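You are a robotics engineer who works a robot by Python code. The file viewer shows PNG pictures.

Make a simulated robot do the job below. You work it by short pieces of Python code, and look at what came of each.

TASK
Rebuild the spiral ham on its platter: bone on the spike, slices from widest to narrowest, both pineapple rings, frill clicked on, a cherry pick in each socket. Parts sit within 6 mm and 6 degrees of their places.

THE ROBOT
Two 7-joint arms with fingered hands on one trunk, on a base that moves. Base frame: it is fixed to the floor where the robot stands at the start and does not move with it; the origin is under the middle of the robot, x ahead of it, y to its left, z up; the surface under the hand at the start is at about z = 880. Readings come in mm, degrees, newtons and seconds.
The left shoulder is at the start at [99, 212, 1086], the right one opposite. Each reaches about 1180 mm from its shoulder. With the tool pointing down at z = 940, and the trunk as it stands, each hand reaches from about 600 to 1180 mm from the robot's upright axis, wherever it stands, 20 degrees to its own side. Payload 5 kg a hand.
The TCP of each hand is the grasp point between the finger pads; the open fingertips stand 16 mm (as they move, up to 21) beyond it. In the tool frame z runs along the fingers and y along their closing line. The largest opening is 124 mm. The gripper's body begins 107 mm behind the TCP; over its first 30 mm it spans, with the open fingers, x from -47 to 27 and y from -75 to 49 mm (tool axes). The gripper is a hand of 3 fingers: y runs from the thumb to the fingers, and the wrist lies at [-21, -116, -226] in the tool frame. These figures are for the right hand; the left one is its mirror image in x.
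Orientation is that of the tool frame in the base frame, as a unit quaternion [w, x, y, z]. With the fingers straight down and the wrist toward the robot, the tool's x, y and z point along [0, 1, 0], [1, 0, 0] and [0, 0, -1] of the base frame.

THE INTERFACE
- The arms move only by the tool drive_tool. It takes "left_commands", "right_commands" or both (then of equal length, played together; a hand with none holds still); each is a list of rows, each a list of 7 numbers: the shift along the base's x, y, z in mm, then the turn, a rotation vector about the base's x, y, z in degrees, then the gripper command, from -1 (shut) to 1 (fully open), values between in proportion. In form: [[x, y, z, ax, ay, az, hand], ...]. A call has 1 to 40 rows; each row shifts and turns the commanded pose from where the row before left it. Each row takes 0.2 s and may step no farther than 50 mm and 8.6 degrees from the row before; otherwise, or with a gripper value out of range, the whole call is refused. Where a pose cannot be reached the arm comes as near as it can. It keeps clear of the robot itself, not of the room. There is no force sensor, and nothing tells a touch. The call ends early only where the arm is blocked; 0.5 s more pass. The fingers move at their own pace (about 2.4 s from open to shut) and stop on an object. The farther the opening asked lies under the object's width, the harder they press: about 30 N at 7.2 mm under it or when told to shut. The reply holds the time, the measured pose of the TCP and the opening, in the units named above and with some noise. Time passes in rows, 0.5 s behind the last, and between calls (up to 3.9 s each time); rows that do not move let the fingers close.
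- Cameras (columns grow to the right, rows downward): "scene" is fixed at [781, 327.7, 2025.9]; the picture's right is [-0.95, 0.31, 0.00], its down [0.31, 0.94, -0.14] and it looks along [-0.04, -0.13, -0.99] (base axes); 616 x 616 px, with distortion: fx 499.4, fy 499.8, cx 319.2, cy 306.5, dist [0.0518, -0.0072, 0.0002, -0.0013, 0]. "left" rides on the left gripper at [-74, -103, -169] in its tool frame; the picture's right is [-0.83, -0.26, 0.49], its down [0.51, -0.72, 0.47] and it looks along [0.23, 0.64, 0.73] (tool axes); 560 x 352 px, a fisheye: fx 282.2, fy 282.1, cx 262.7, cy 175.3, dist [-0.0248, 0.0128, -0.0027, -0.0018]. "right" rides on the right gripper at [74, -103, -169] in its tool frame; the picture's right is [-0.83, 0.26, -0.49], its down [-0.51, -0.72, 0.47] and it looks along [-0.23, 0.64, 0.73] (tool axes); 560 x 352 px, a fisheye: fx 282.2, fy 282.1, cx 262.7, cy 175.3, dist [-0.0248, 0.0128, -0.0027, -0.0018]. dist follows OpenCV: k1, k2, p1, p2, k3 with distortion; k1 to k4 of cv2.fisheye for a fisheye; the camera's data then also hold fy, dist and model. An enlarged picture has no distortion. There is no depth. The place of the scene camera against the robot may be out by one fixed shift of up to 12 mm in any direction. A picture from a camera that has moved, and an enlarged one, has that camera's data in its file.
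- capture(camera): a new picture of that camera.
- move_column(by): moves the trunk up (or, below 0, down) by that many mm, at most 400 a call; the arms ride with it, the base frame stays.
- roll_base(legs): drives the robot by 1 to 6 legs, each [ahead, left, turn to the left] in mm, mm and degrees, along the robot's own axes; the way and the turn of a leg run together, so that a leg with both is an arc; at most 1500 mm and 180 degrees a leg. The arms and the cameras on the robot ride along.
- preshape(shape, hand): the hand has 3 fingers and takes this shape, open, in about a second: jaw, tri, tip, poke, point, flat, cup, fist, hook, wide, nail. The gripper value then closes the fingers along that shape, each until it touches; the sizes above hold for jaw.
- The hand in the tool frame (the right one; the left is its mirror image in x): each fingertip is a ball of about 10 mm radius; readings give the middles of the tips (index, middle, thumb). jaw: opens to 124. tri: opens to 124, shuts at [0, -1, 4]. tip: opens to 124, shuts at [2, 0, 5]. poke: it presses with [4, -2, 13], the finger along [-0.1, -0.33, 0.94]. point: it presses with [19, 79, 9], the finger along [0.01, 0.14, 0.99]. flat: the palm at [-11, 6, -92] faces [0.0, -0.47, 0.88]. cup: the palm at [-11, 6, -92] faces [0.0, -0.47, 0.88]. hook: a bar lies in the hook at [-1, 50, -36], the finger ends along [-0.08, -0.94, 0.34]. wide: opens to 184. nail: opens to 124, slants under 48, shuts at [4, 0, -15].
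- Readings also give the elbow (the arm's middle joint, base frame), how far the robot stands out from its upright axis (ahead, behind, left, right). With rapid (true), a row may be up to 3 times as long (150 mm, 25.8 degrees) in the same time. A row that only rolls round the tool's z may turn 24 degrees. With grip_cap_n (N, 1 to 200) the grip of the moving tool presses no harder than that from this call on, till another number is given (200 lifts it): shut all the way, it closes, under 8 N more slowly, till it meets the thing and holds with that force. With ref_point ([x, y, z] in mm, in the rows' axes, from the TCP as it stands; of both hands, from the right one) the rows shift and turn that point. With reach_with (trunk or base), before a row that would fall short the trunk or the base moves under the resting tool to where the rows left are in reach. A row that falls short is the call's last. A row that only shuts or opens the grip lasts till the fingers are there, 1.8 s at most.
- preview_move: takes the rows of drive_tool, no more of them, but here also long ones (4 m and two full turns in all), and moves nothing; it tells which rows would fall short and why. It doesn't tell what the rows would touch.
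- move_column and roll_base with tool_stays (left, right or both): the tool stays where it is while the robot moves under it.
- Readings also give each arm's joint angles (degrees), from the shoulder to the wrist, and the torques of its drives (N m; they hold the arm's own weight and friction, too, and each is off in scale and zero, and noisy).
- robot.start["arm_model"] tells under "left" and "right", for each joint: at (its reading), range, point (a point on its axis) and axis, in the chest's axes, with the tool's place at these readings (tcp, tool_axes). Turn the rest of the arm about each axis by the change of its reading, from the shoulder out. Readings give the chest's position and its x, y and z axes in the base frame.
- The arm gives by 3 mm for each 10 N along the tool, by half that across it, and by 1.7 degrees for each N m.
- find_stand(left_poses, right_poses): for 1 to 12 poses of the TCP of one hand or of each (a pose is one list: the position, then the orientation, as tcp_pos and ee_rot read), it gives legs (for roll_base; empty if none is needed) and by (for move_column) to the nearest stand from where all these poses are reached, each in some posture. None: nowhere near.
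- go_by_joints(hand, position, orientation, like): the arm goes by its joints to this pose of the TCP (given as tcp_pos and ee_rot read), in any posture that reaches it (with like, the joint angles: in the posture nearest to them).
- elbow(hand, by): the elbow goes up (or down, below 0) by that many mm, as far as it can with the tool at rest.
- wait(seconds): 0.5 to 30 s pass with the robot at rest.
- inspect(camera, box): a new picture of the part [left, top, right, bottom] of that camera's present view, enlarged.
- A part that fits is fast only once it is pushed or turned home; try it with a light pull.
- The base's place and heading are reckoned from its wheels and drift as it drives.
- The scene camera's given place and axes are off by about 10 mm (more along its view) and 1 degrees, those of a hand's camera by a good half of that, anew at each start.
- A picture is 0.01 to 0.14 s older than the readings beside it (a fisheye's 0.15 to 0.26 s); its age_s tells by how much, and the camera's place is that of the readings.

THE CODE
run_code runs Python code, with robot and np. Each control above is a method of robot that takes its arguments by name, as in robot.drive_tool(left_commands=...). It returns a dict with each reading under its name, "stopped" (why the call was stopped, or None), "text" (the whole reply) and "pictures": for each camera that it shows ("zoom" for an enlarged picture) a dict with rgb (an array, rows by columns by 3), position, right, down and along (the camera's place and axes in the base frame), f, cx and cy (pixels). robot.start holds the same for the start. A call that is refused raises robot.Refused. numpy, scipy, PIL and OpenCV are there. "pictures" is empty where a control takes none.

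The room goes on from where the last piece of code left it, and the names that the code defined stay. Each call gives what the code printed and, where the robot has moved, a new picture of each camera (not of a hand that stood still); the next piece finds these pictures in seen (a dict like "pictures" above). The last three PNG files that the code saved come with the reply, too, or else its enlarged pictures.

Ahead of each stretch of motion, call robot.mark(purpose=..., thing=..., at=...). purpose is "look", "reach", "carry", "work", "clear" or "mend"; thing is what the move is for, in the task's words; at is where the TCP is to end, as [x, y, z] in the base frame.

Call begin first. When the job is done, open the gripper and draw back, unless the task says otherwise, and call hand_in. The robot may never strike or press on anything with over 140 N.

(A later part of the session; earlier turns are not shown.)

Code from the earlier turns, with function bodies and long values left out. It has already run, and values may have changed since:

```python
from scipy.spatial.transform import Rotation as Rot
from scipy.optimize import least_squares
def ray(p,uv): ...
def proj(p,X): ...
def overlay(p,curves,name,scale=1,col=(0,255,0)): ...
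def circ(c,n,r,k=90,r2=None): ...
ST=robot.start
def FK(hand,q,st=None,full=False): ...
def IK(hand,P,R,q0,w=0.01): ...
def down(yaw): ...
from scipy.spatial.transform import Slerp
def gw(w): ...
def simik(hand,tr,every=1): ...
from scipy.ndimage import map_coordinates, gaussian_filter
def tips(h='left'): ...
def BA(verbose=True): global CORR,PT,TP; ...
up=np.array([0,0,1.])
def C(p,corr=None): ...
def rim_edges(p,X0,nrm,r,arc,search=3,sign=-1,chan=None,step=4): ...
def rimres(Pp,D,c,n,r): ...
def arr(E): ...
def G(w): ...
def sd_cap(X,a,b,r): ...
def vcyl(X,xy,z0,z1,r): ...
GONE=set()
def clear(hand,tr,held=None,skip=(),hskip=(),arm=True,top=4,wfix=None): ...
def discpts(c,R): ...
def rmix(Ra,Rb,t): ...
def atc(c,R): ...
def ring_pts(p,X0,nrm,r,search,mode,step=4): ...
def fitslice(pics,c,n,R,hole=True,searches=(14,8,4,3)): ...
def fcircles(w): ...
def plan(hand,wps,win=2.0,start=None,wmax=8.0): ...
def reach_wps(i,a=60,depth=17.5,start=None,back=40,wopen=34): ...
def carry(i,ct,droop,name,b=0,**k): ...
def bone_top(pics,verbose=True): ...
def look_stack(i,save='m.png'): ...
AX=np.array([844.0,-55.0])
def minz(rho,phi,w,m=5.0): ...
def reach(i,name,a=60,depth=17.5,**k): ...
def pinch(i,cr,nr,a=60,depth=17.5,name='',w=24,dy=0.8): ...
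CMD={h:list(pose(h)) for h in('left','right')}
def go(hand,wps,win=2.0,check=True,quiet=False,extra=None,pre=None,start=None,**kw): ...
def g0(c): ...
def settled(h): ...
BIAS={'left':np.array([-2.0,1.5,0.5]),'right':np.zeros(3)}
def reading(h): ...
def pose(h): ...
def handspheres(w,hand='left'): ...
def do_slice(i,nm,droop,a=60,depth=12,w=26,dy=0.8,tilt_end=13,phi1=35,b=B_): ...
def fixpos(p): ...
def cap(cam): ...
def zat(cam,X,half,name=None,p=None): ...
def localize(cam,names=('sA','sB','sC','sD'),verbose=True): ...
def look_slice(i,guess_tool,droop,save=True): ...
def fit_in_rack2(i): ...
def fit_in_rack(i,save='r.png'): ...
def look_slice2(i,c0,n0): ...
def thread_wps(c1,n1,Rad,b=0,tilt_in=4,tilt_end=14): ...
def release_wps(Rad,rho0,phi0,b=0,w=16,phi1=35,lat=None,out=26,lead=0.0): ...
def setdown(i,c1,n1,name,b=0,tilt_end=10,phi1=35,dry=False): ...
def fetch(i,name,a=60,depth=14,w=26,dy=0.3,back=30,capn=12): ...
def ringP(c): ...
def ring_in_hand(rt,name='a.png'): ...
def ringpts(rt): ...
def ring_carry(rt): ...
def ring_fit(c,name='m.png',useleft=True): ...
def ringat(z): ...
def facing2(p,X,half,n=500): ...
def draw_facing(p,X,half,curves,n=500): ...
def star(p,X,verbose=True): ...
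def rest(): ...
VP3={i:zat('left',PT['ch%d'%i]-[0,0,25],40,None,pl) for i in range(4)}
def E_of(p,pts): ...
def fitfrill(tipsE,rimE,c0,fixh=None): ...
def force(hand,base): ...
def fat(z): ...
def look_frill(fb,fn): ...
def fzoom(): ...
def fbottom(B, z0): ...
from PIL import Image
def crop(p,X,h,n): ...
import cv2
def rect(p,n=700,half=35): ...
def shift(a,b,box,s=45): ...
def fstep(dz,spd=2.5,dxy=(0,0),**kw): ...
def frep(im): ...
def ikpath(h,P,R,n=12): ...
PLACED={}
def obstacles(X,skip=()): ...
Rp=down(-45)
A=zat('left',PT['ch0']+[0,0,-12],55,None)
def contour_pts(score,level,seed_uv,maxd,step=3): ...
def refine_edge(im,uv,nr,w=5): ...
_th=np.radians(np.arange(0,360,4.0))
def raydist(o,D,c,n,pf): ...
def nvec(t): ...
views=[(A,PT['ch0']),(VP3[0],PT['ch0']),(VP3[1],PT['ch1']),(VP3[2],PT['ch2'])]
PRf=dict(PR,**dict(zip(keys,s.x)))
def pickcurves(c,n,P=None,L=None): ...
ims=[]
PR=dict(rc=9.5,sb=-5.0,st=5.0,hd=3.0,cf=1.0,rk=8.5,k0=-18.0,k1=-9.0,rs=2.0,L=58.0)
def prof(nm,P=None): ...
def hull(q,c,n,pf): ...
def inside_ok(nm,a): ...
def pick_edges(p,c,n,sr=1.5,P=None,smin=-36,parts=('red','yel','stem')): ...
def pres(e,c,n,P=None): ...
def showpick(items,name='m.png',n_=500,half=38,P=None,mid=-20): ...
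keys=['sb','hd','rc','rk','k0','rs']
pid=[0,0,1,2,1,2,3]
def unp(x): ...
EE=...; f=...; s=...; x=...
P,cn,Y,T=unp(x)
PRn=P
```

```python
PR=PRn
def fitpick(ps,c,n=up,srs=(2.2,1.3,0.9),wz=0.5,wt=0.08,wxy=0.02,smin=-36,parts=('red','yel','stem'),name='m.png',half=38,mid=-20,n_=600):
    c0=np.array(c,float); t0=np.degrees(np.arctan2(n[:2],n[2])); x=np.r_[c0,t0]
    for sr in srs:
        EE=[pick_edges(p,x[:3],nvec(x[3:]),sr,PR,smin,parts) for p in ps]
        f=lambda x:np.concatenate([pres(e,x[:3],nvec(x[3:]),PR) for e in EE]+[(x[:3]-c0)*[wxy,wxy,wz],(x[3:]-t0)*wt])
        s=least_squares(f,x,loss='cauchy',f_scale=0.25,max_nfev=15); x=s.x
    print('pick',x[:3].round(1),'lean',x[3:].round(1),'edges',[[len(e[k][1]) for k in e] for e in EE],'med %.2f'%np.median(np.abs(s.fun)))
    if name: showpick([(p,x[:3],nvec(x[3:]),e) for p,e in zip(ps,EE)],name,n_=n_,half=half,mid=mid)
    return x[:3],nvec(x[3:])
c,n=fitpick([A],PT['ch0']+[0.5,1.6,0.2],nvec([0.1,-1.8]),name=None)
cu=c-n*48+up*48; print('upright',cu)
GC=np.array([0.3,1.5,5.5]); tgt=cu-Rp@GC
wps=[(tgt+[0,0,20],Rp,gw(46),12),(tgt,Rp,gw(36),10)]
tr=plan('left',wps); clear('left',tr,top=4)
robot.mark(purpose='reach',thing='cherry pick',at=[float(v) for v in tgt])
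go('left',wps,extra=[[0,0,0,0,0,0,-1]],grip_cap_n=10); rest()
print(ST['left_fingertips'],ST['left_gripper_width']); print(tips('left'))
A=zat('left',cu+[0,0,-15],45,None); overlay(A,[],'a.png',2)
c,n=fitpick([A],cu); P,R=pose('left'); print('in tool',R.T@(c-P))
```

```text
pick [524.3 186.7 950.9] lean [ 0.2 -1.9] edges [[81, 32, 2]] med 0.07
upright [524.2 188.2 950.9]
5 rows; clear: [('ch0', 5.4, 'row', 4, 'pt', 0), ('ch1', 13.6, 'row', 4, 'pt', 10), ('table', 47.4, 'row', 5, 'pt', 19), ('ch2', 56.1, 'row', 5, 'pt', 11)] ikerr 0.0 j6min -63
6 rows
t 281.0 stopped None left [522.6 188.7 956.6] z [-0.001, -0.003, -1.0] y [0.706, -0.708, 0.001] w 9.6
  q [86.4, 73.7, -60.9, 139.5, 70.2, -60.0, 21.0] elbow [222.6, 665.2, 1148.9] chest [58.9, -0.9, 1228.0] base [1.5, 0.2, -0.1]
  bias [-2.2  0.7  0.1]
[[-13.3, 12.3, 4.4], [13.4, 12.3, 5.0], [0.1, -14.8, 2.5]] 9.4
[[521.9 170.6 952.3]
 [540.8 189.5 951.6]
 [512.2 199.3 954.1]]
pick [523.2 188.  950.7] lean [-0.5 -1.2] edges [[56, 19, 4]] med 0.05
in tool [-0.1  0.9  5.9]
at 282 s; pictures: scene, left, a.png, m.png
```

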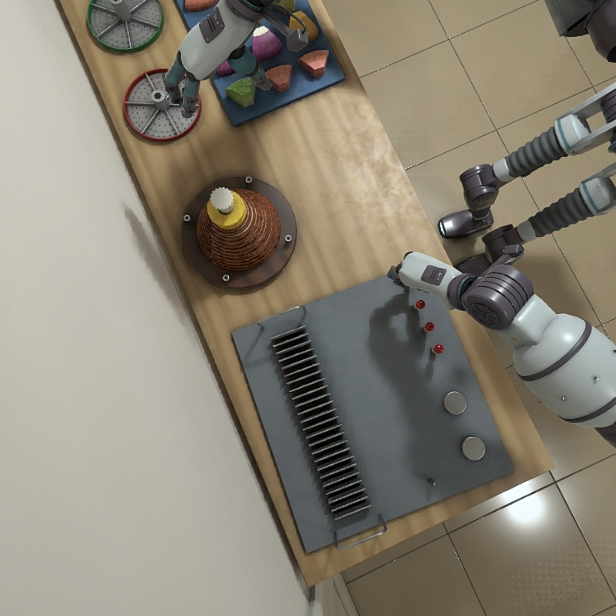

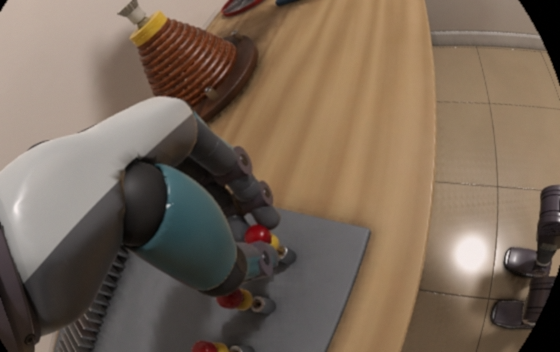

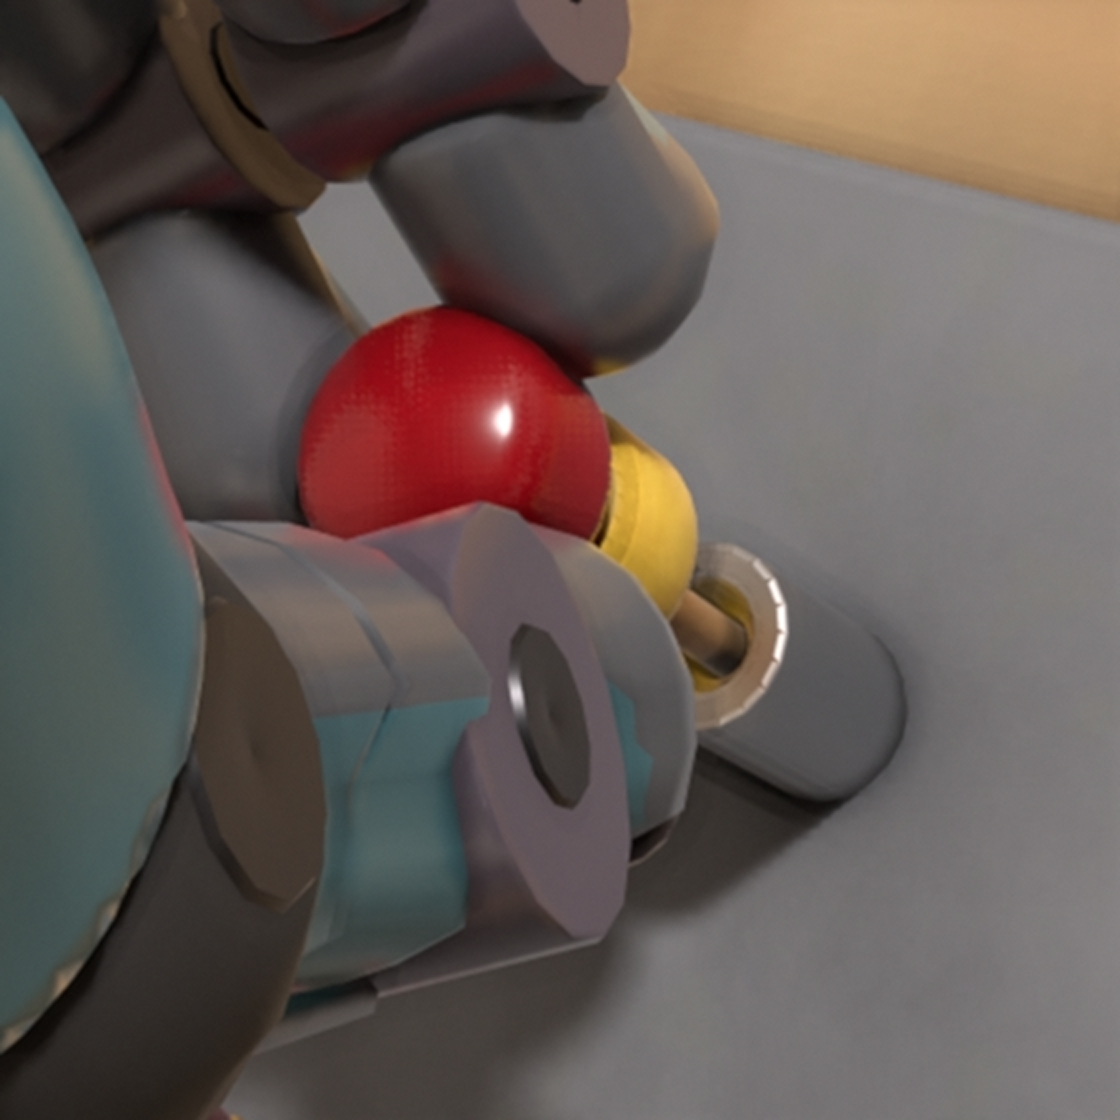

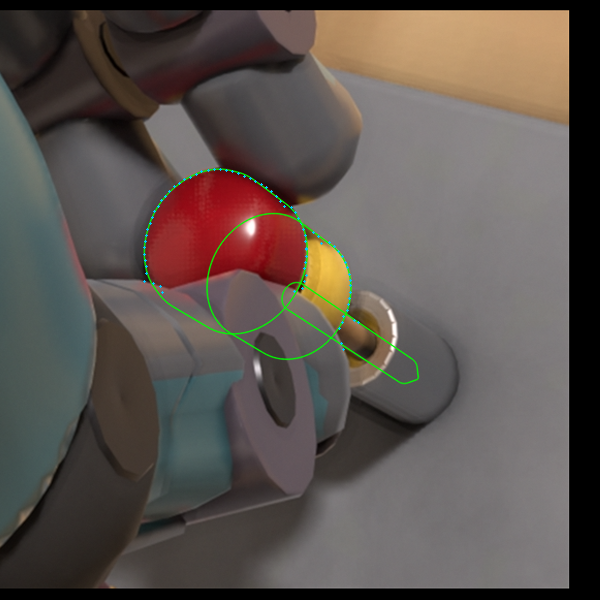

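```python
GONE.add('ch0'); ct=R.T@(c-P)
HELD=np.array([[x,y,z] for z,r in((6,9.3),(15,8.5),(24,8.5),(40,2),(55,2),(66,2)) for x,y in((r,0),(-r,0),(0,r),(0,-r))])+[ct[0],ct[1],0]
Rc=down(-35); hovC=PT['sC']+[0,0,72]-Rc@ct
P,R=pose('left')
wps=[(P+[0,0,38],None,-1,10),(P+[25,-8,70],None,-1,25),([700,105,1050],rmix(R,Rc,0.5),-1,45),([825,72,1045],Rc,-1,45),(hovC+[-8,3,22],Rc,-1,30),(hovC,Rc,-1,12)]
tr=plan('left',wps); cl=clear('left',tr[3:],held=HELD,top=7,wfix=10); simik('left',tr,4); assert cl>8
robot.mark(purpose='carry',thing='cherry pick',at=[float(v) for v in hovC-[0,0,33]])
go('left',wps); rest()
print(ST['left_fingertips'],ST['left_gripper_width'])
P,R=pose('left'); cg=P+R@ct
pl=localize('left'); pr=localize('right')
A=zat('left',cg+[0,0,-35],50,None,pl); B=zat('right',cg+[0,0,-35],45,None,pr)
overlay(A,[circ(PT['sC'],up,7)],'a.png',2); overlay(B,[circ(PT['sC'],up,7)],'b.png',2)
c,n=fitpick([A,B],cg,wz=0.1,smin=-48,half=48,mid=-30); print('in tool',R.T@(c-P),R.T@n)
```

```text
16 rows; clear: [('held-sockets', 11.9, 'row', 16, 'pt', 20), ('ch1', 20.4, 'row', 1, 'pt', 19), ('held-table', 22.9, 'row', 1, 'pt', 23), ('held-stack', 25.3, 'row', 16, 'pt', 21), ('stack', 31.7, 'row', 16, 'pt', 0), ('held-ch1', 32.6, 'row', 1, 'pt', 8), ('held-platter', 33.8, 'row', 16, 'pt', 20)] ikerr 0.0 j6min -74
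0 [522.6 188.7 956.6] -1 [ 86.5  73.9 -60.8 139.3  70.7 -60.   20.6] 0.0 elb [ 223.5  661.8 1146.4]
4 [522.7 188.7 986. ] -1.0 [ 89.3  73.8 -58.9 139.6  74.5 -62.5  20.5] 0.0 elb [ 227.6  661.6 1154.2]
8 [ 602.9  153.3 1035.1] -1.0 [ 96.8  61.7 -58.4 129.3  76.1 -71.1  21.9] 0.0 elb [ 318.9  617.5 1140.8]
12 [ 764.1   88.1 1047.4] -1.0 [103.   43.2 -62.4 105.9  70.  -74.2  20.9] 0.0 elb [ 437.3  515.4 1133.6]
16 [ 887.    49.9 1023.1] -1.0 [105.1  31.  -64.8  83.9  67.5 -70.3  13.6] 0.0 elb [ 495.   429.1 1132.8]
19 [ 900.7   44.9 1002. ] -1.0 [104.3  29.5 -65.4  81.1  66.8 -68.5  12.3] 0.0 elb [ 498.8  418.3 1124.7]
19 rows
t 285.7 stopped None left [ 900.7   45.2 1001.6] z [-0.006, 0.003, -1.0] y [0.819, -0.573, -0.007] w 7.2
  q [103.0, 28.9, -64.0, 80.8, 65.8, -69.3, 12.0] elbow [496.2, 417.1, 1118.3] chest [58.3, 0.1, 1230.7] base [1.5, 0.2, -0.1]
  bias [-2.2  1.  -0.2]
[[-11.4, 13.8, 4.4], [13.0, 12.5, 4.9], [0.0, -16.2, 4.0]] 7.2
left tied to ['sA', 'sC', 'sD'] [-0.04, 0.01, -0.05, 1.12, -0.46, 1.54] res 0.17
right tied to ['sA', 'sB', 'sC', 'sD'] [-0.04, -0.06, 0.04, 0.38, 0.09, 0.07] res 0.08
pick [902.2  43.9 993.5] lean [-0.7  0.1] edges [[53, 19, 22], [65, 35, 31]] med 0.09
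in tool [-0.3  2.1  8.1] [-0. -0. -1.]
at 286 s; pictures: scene, left, a.png, b.png, m.png
```

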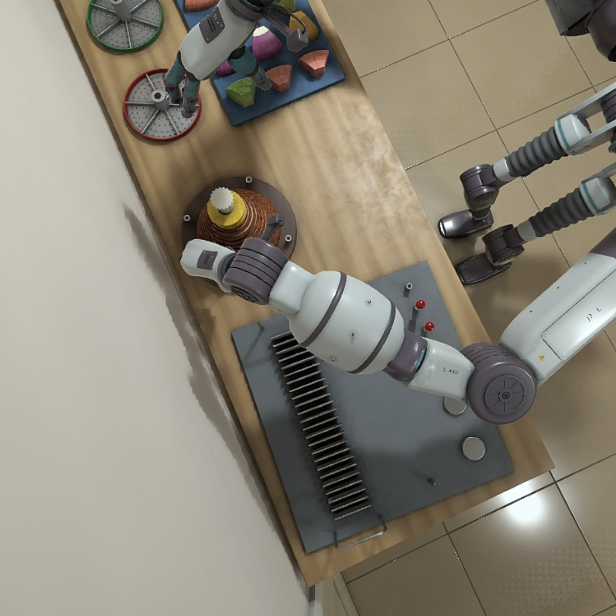

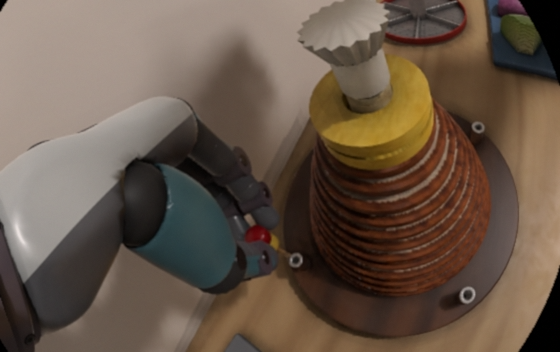

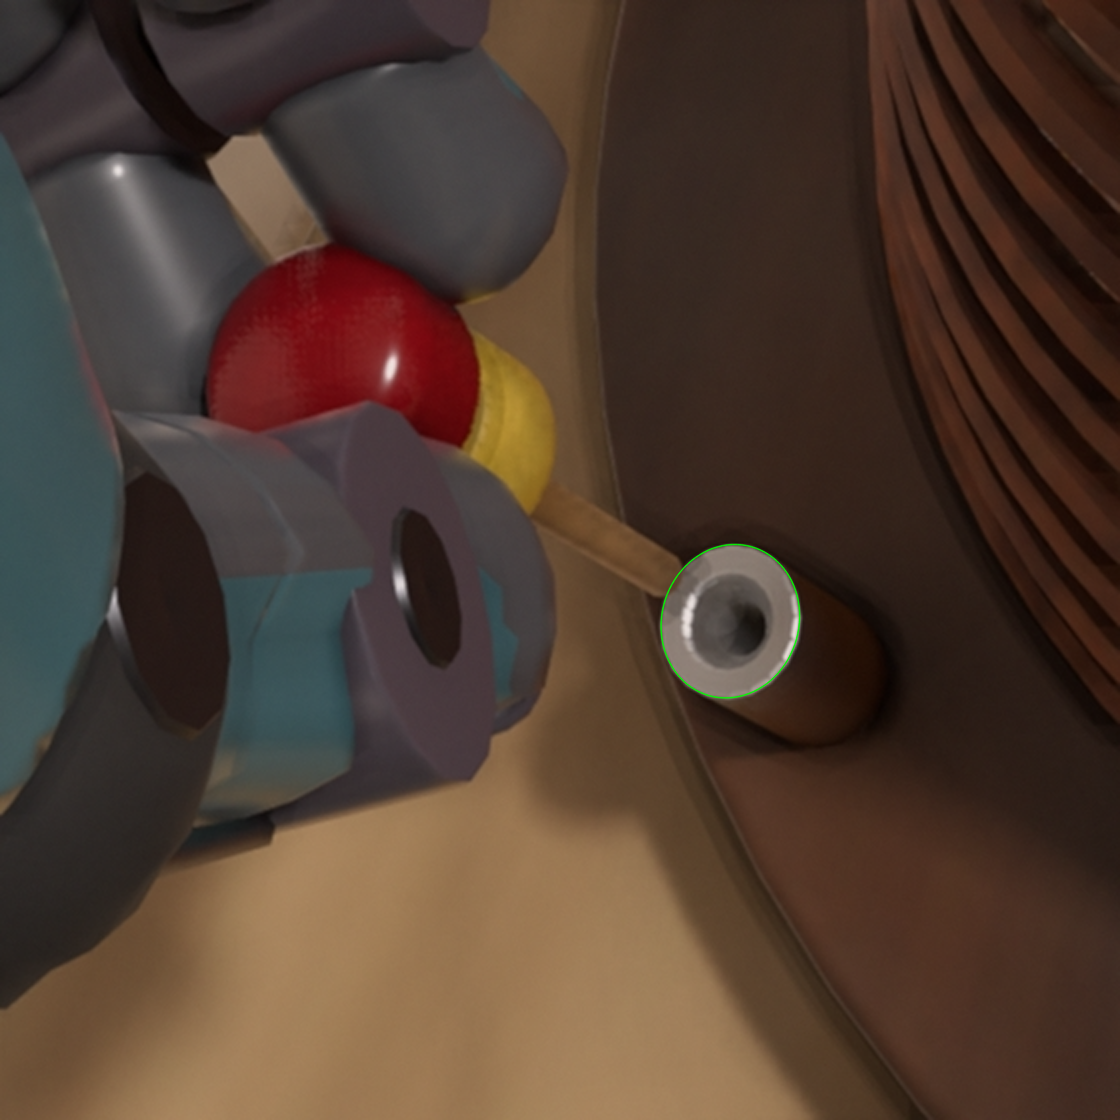

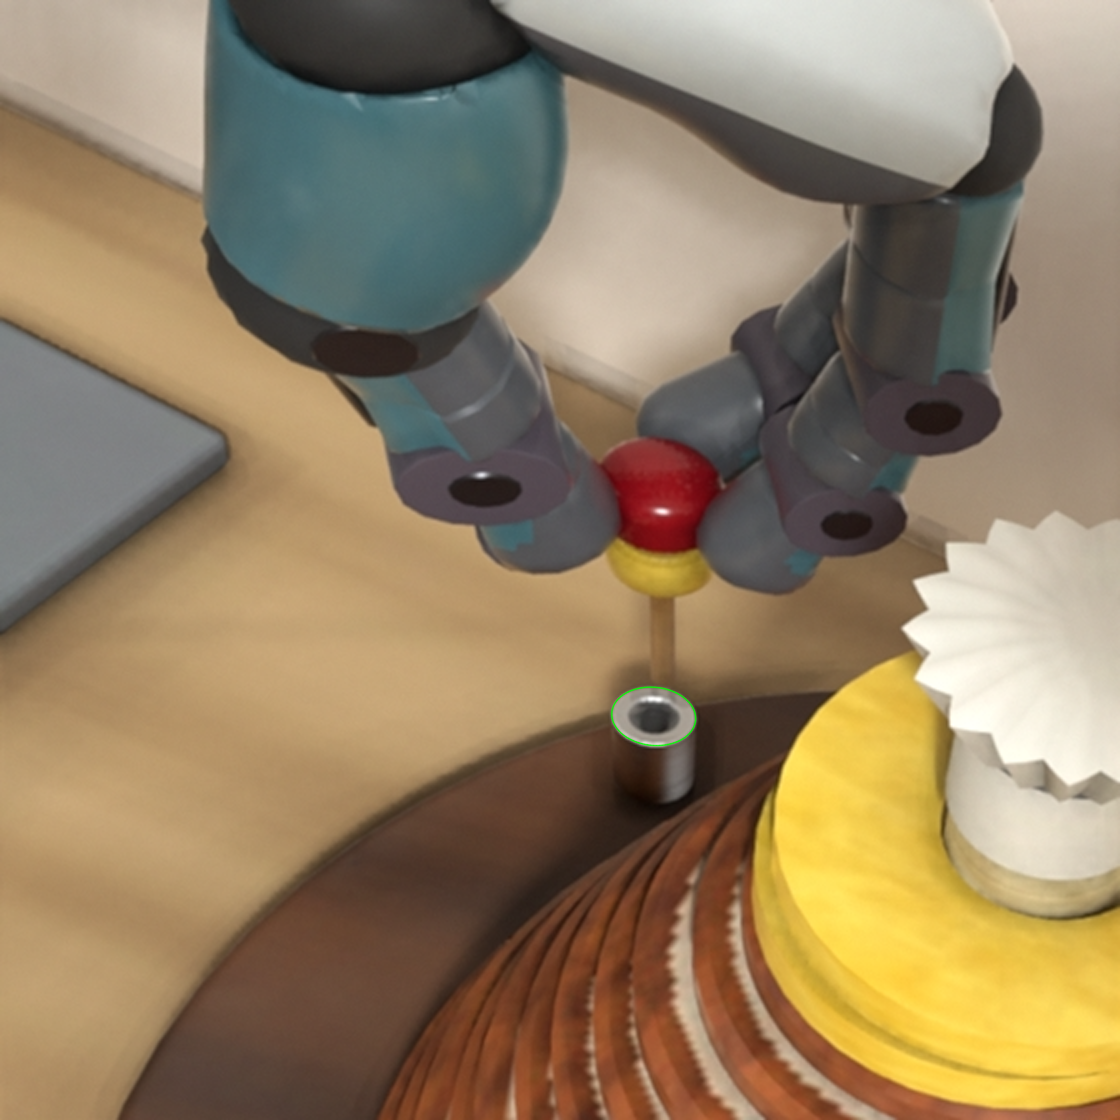

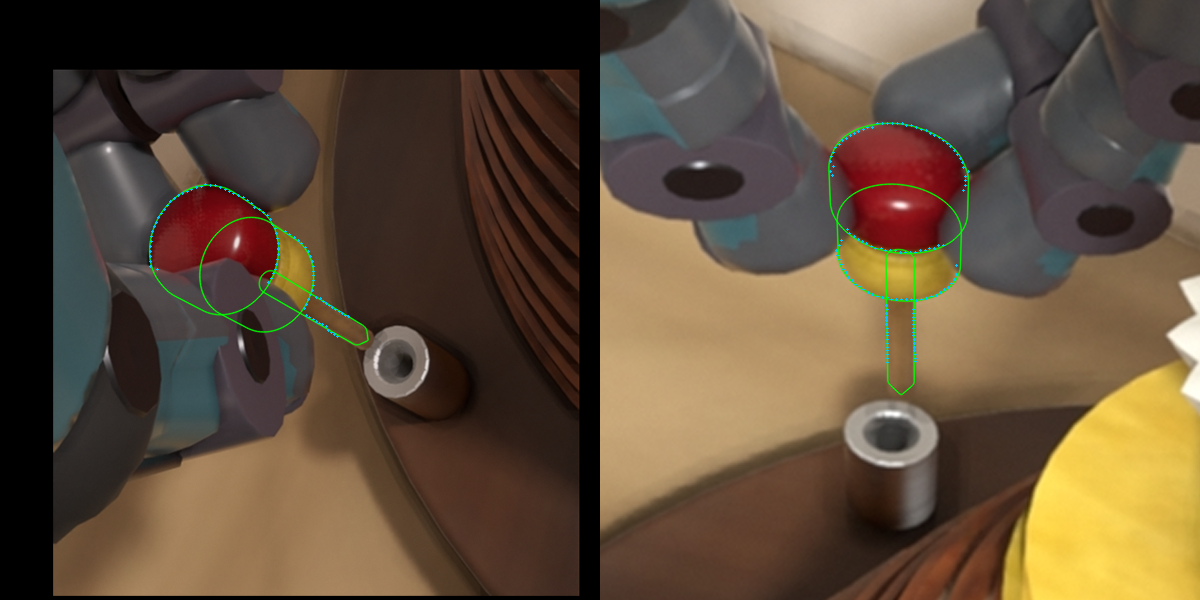

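```python
PR['L']=59.5; PR['tl']=0.6
def prof(nm,P=None):
    P=P or PR
    if nm=='red':
        a=np.linspace(0,np.pi/2,7); return np.array([(P['sb']-P['cf'],P['rc']-P['cf']),(P['sb'],P['rc'])]+[(P['st']+P['hd']*np.sin(t),P['rc']*np.cos(t)) for t in a])
    if nm=='yel': return np.array([(P['k0']-1,P['rk']-1),(P['k0'],P['rk']),(P['k1'],P['rk'])])
    return np.array([(-P['L'],1.4),(-P['L']+0.6,P['rs']),(P['k0'],P['rs'])])
tip=c-n*PR['L']; d=PT['sC']-tip; print('tip',tip,'d',d)
P0c=CMD['left'][0]+BIAS['left']; Rcm=CMD['left'][1]
w1=P0c+[d[0],d[1],-4]; w2=P0c+[d[0],d[1],d[2]-5]
robot.mark(purpose='carry',thing='cherry pick',at=[float(v) for v in w2-[0,0,17]])
T1=list(ST['left_joint torques'])
go('left',[(w1,None,-1,3),(w2,None,-1,4)],start=(P0c,Rcm),win=1.5); 
print(force('left',T1))
pl=localize('left'); pr=localize('right'); cg=c+(w2-P0c)
A=zat('left',cg+[0,0,-30],50,None,pl); B=zat('right',cg+[0,0,-30],45,None,pr)
c,n=fitpick([A,B],cg,n,wz=0.1,smin=-44,half=42,mid=-30,n_=800); print('tip',c-n*PR['L']-PT['sC'])
```

```text
tip [903.   43.7 934. ] d [ -1.6   0.6 -10. ]
6 rows
t 287.7 stopped None left [897.7  44.9 983. ] z [-0.005, 0.002, -1.0] y [0.819, -0.573, -0.005] w 8.8
  q [101.8, 29.3, -64.1, 81.4, 65.0, -68.4, 12.1] elbow [491.2, 417.2, 1108.2] chest [58.3, 0.2, 1230.7] base [1.5, 0.2, -0.1]
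  bias [-3.6  0.2 -3.8]
[ 0.6 -0.4  0.1]
left tied to ['sA', 'sC', 'sD'] [-0.11, 0.12, -0.02, -0.96, -0.74, -0.61] res 0.11
right tied to ['sA', 'sB', 'sC', 'sD'] [-0.04, -0.07, 0.05, 0.37, 0.09, 0.14] res 0.08
pick [899.6  44.9 979.1] lean [-1.1  0.3] edges [[52, 19, 16], [65, 35, 21]] med 0.11
tip [-0.6  0.3 -4.4]
at 288 s; pictures: scene, left, m.png
```

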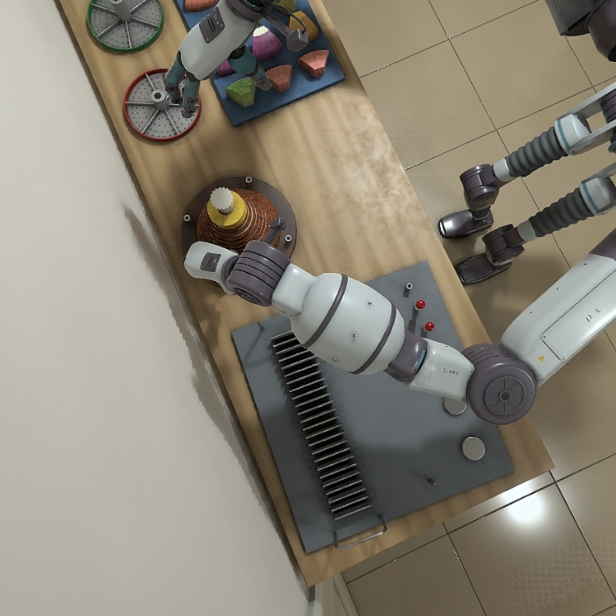

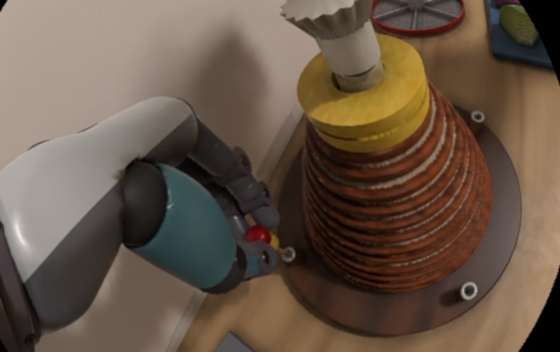

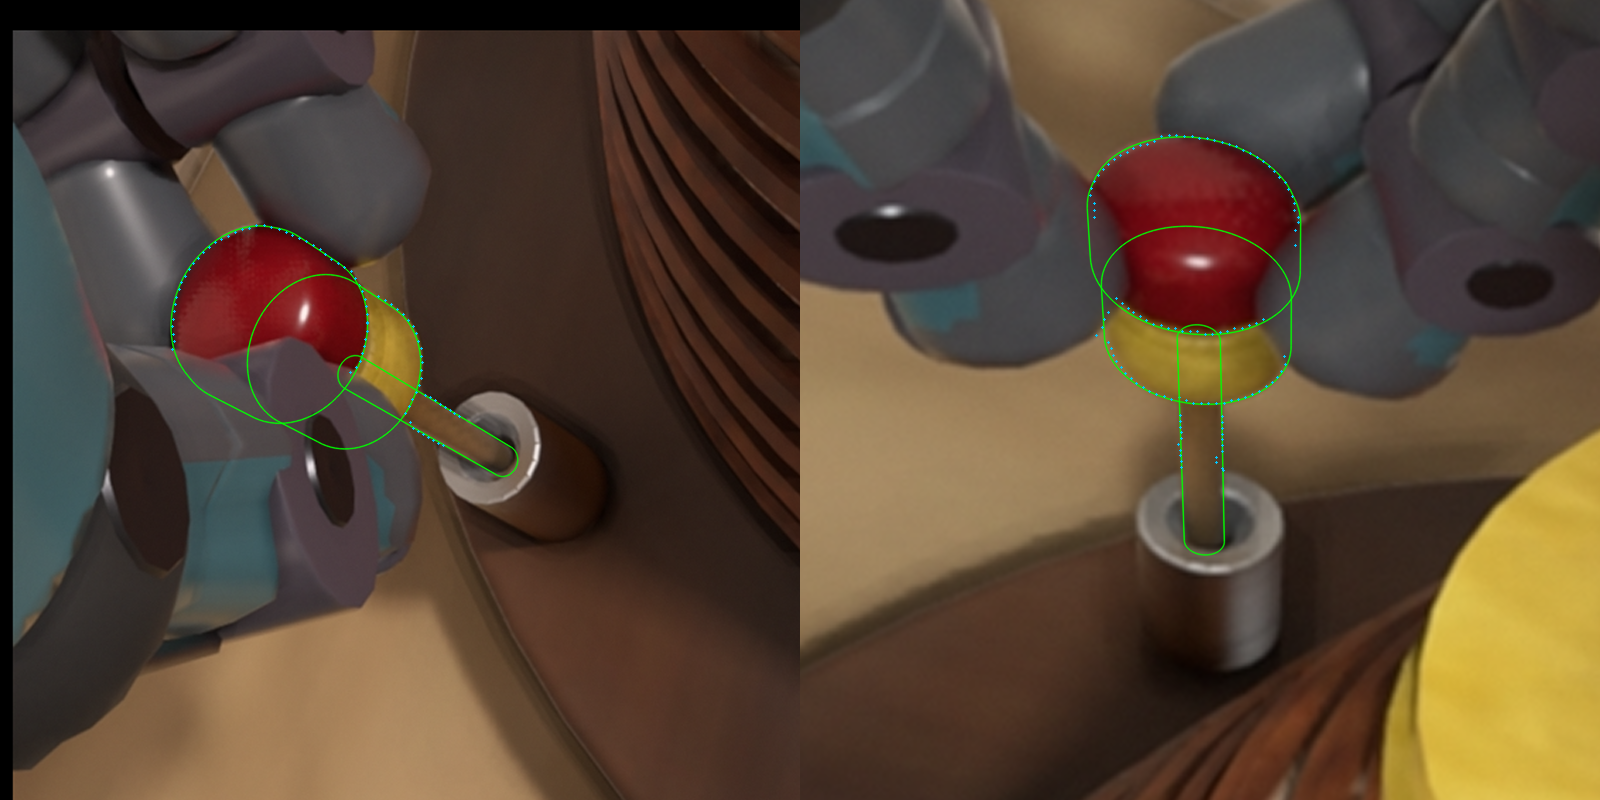

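```python
P0c=CMD['left'][0]+BIAS['left']; Rcm=CMD['left'][1]
dz=962.3-c[2]-2.5
w1=P0c+[1.2,-0.4,-5]; w2=P0c+[1.3,-0.4,dz]
robot.mark(purpose='work',thing='cherry pick',at=[float(v) for v in w2])
go('left',[(w1,None,-1,4),(w2,None,-1,4)],start=(P0c,Rcm),win=1.5)
print(force('left',T1),reading('left')[0],w2,ST['left_fingertips'])
pl=localize('left'); pr=localize('right'); cg=np.r_[PT['sC'][:2],962.3]
A=zat('left',cg+[0,0,-20],45,None,pl); B=zat('right',cg+[0,0,-20],45,None,pr)
c,n=fitpick([A,B],cg,up,wz=0.05,smin=-34,half=42,mid=-20,n_=800); print('tip',c-n*PR['L']-PT['sC'])
```

```text
7 rows
t 289.3 stopped None left [900.1  45.  967.5] z [-0.004, 0.003, -1.0] y [0.82, -0.572, -0.004] w 9.3
  q [101.5, 29.4, -65.4, 81.1, 64.8, -66.7, 12.3] elbow [494.7, 421.2, 1104.2] chest [57.8, 0.8, 1227.9] base [1.5, 0.2, -0.1]
  bias [-2.4  0.6 -0.1]
[-0.7 -0.4  5.2] [899.4  43.1 966.2] [900.5  45.7 968.1] [[-12.0, 11.6, 5.1], [11.4, 11.6, 5.1], [1.8, -15.9, 3.2]]
left tied to ['sA', 'sC', 'sD'] [-0.03, 0.01, -0.03, 0.73, -0.56, 0.85] res 0.1
right tied to ['sA', 'sB', 'sC', 'sD'] [-0.04, -0.07, 0.05, 0.37, 0.06, 0.04] res 0.06
pick [901.6  43.9 960.6] lean [ 0.8 -0.4] edges [[59, 21, 2], [67, 34, 4]] med 0.10
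tip [ -0.7  -0.  -22.9]
at 289 s; pictures: scene, left, m.png
```

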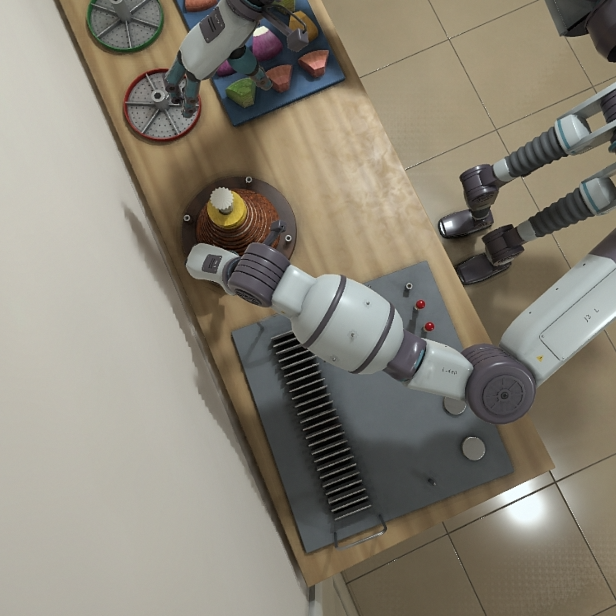

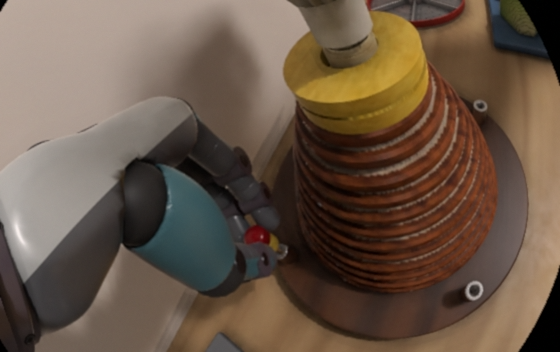

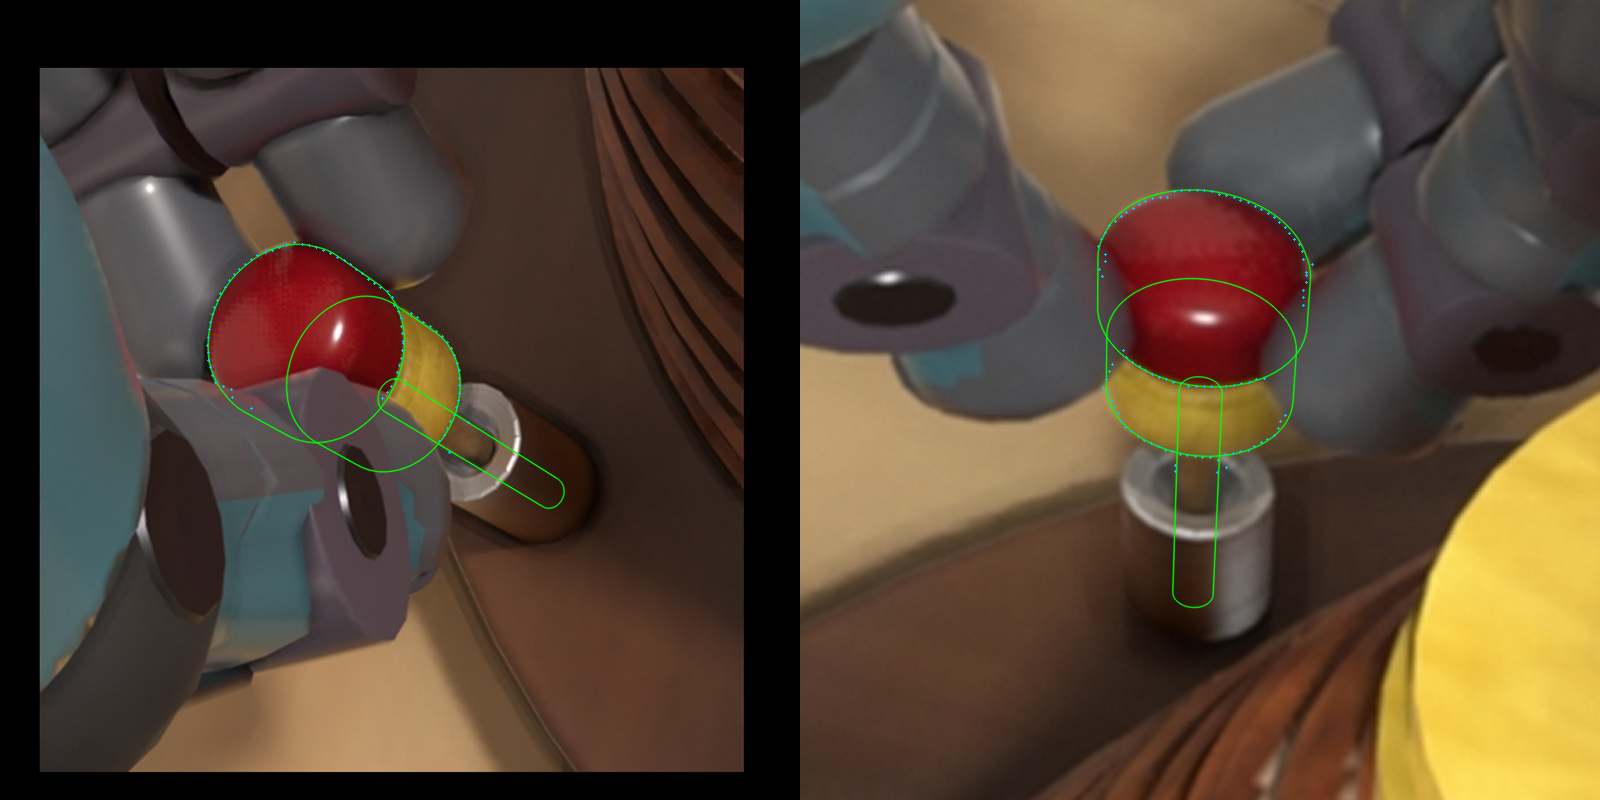

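```python
PLACED['pC']=c.copy()
F1=zat('left',np.r_[AX,1068],32,None,pl); overlay(F1,[],'a.png',2)
overlay(F1,[circ(np.r_[AX,z],up,r) for z,r in((1065.7,14),(1062.5,11.7),(1053.8,16))],'b.png',2); print(C(F1)['position'])
```

```text
[ 773.4   38.2 1134.7]
at 289 s; pictures: a.png, b.png
```

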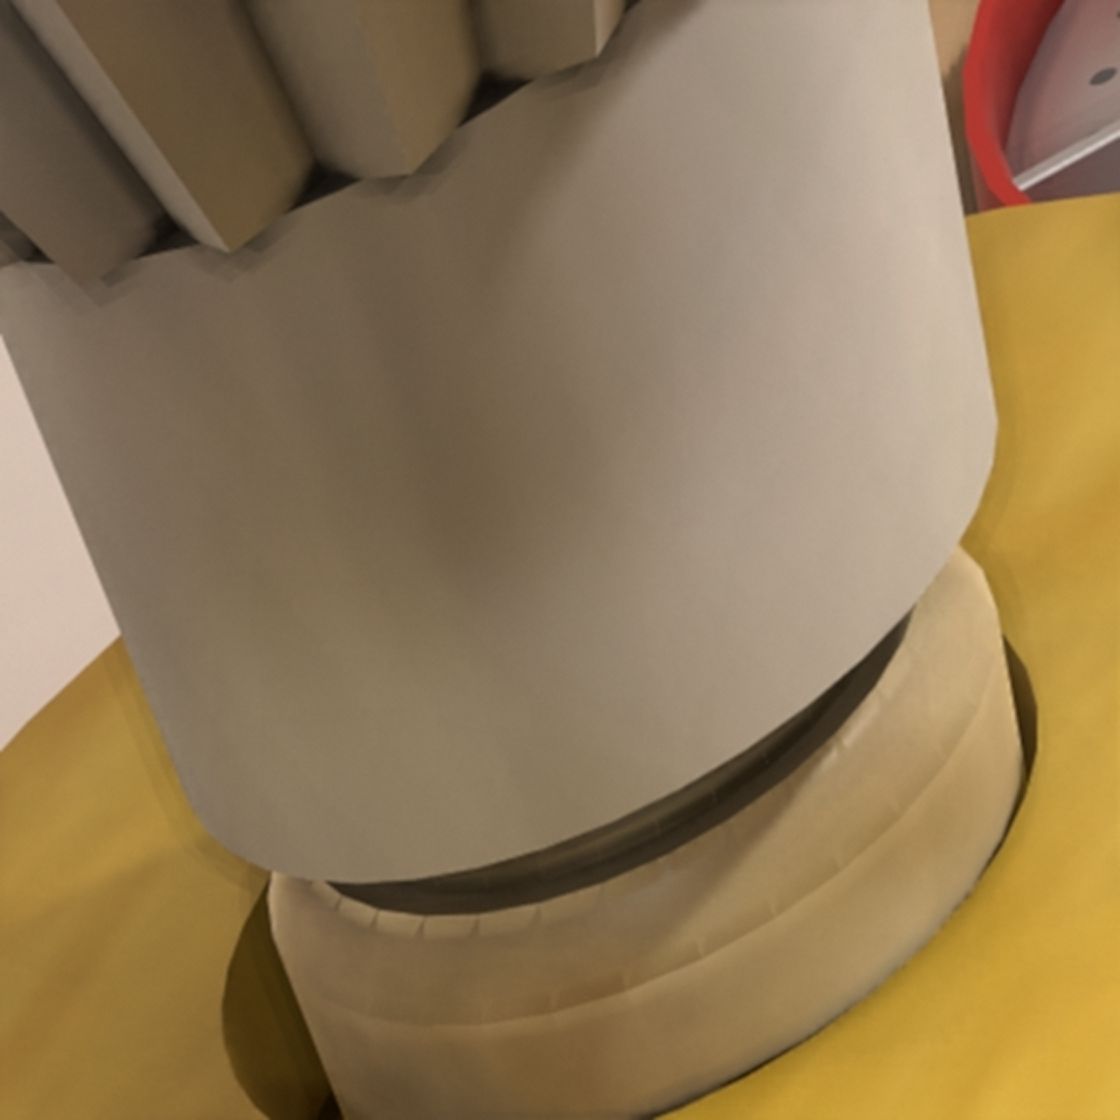

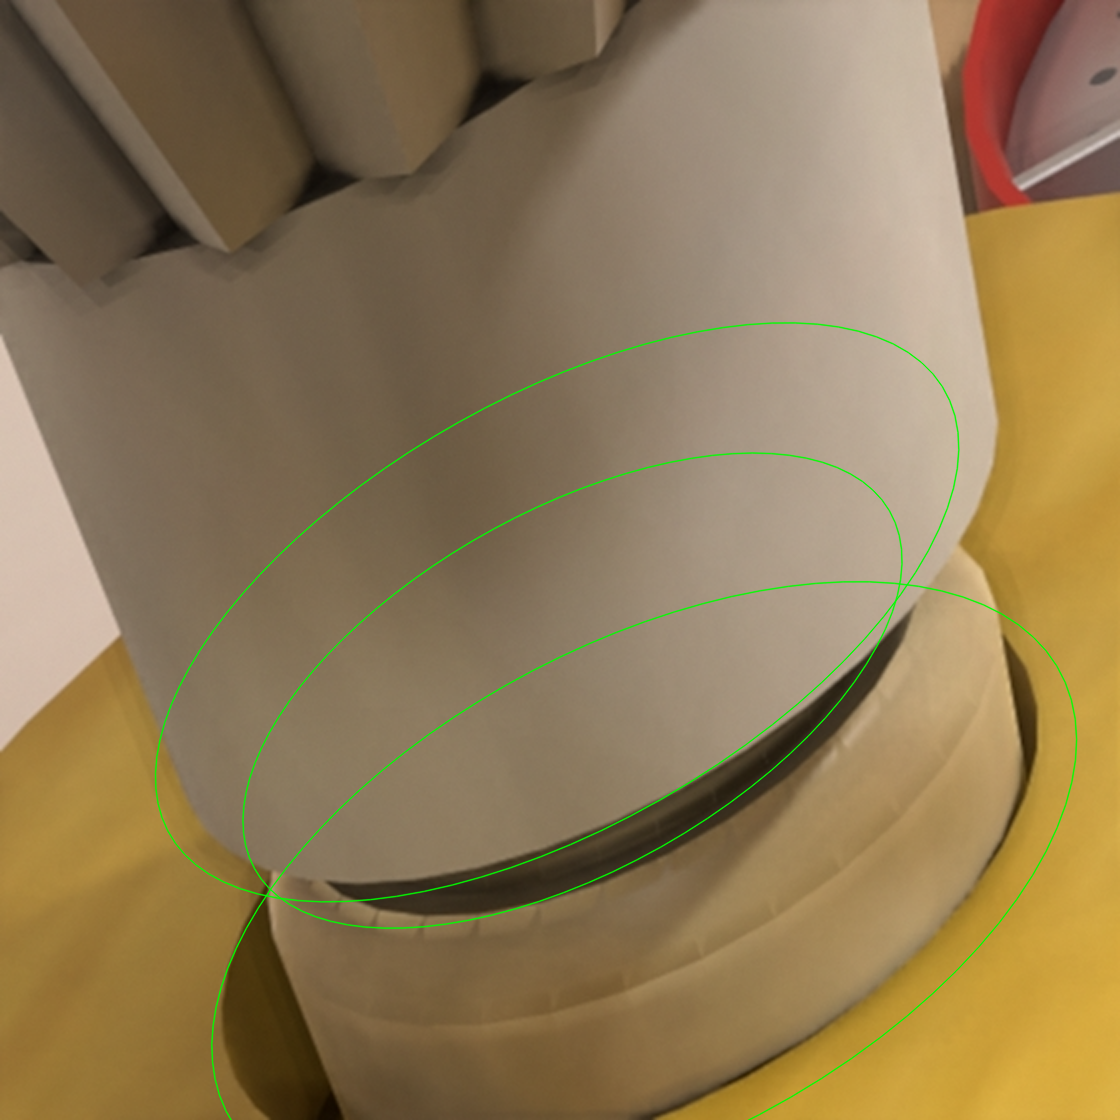

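```python
F2=zat('left',np.r_[AX,1082],48,None,pl)
a=arr(rim_edges(F1,np.array([843.2,-55.6,1065.7]),up,14,(-60,60),1.5,sign=0))
s=least_squares(lambda y:np.r_[rimres(a[0],a[1],np.r_[y[:2],1065.7],up,14)],[843.5,-55.5],loss='cauchy',f_scale=0.2); print(s.x,np.median(np.abs(s.fun)))
overlay(F2,[circ(np.r_[s.x,z],up,14) for z in(1065.7,1085.7,1087.7,1089.7)],'a.png',2)
```

```text
[843.2 -55.8] 0.024222127725077768
at 289 s; pictures: a.png
```

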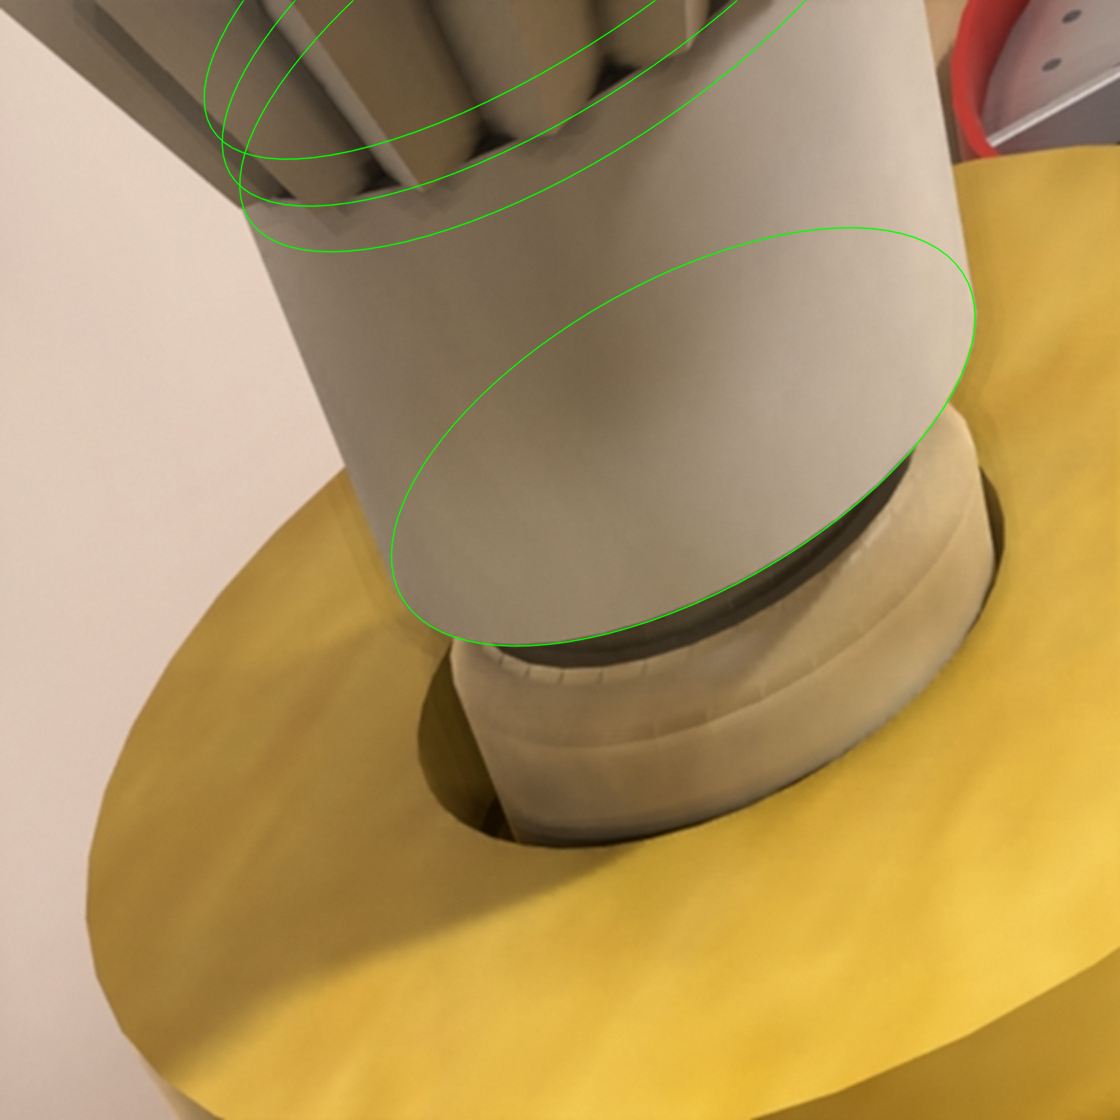

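```python
def static_clear(P,R,w=36,q0=None):
    q=np.array(ST['left_joint angles']); P0_,R0_=np.array([740,-60,1080.]),down(-20); q,e=IK('left',P0_,R0_,q); sl=Slerp([0,1],Rot.from_matrix(np.array([R0_,R])))
    for t in np.linspace(0,1,7)[1:]: q,e=IK('left',P0_*(1-t)+P*t,sl(t).as_matrix(),q)
    S=handspheres(w); X=P+S[:,:3]@R.T; r=S[:,3]; pts=FK('left',q,full=True)[2]
    X=np.vstack([X,np.linspace(pts[5],pts[3],12)]); r=np.r_[r,[70]*12]
    D={k:(v-r) for k,v in obstacles(X).items() if k in('stack','frillT','wall','bone','pC','handleA')}
    return sorted([(round(float(v.min())),k,int(v.argmin())) for k,v in D.items()])[:3],q.round(),round(e,1),pts[3].round(),X,r
for nm,yaws in(('sB',(30,40,50,60)),('sA',(-45,-30,-15,0)),('sD',(-115,-105,-95,-85,30,45,60))):
    for y in yaws:
        R=down(y); o=static_clear(np.r_[PT[nm][:2],961]-R@ct,R); print(nm,y,*o[:4])
```

```text
sB 30 [(9, 'wall', 2), (15, 'stack', 19), (16, 'frillT', 16)] [108.   1. -72.  58.  34. -93.  80.] 0.0 [ 547.  183. 1138.]
sB 40 [(12, 'wall', 2), (20, 'stack', 19), (26, 'frillT', 22)] [108.  -3. -72.  53.  33. -98.  87.] 0.0 [ 546.  157. 1144.]
sB 50 [(17, 'wall', 2), (22, 'stack', 5), (30, 'frillT', 23)] [ 109.   -6.  -72.   46.   33. -101.   94.] 0.0 [ 543.  127. 1152.]
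sB 60 [(16, 'stack', 5), (23, 'wall', 2), (38, 'frillT', 23)] [ 112.  -10.  -75.   38.   36. -103.  101.] 0.0 [ 537.   93. 1170.]
sA -45 [(23, 'stack', 19), (35, 'frillT', 16), (49, 'bone', 15)] [101.  18. -69.  91.  59. -70.  23.] 0.0 [ 523.  327. 1090.]
sA -30 [(16, 'stack', 5), (44, 'frillT', 14), (55, 'bone', 14)] [102.  17. -71.  93.  50. -76.  41.] 0.0 [ 526.  319. 1092.]
sA -15 [(9, 'stack', 5), (42, 'frillT', 14), (53, 'bone', 14)] [102.  15. -72.  94.  43. -84.  57.] 0.0 [ 530.  302. 1095.]
sA 0 [(3, 'stack', 5), (41, 'frillT', 14), (52, 'bone', 14)] [103.  12. -73.  93.  39. -93.  71.] 0.0 [ 535.  278. 1097.]
sD -115 [(14, 'stack', 5), (44, 'frillT', 14), (55, 'bone', 14)] [ 97.  25. -58.  81. 100. -92. -62.] 0.0 [ 498.  386. 1073.]
sD -105 [(9, 'stack', 5), (42, 'frillT', 14), (53, 'bone', 14)] [ 97.  27. -58.  85.  98. -86. -53.] 0.0 [ 489.  405. 1070.]
sD -95 [(5, 'stack', 5), (41, 'frillT', 14), (52, 'bone', 14)] [ 96.  30. -59.  89.  94. -81. -43.] 0.0 [ 480.  422. 1069.]
sD -85 [(2, 'stack', 6), (41, 'frillT', 14), (52, 'bone', 14)] [ 96.  32. -60.  93.  90. -76. -32.] 0.0 [ 472.  438. 1070.]
sD 30 [(9, 'stack', 0), (59, 'frillT', 14), (64, 'bone', 4)] [ 111.   26.  -84.  106.   48. -105.  103.] 0.0 [ 518.  389. 1160.]
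sD 45 [(15, 'stack', 0), (62, 'frillT', 14), (73, 'bone', 14)] [ 121.   22.  -96.  102.   60. -105.  122.] 0.0 [ 531.  361. 1233.]
sD 60 [(22, 'stack', 0), (65, 'frillT', 14), (75, 'bone', 14)] [ 128.   18. -104.   97.   72. -105.  136.] 0.0 [ 537.  326. 1281.]
at 289 s; pictures: none, as the robot has not moved
```

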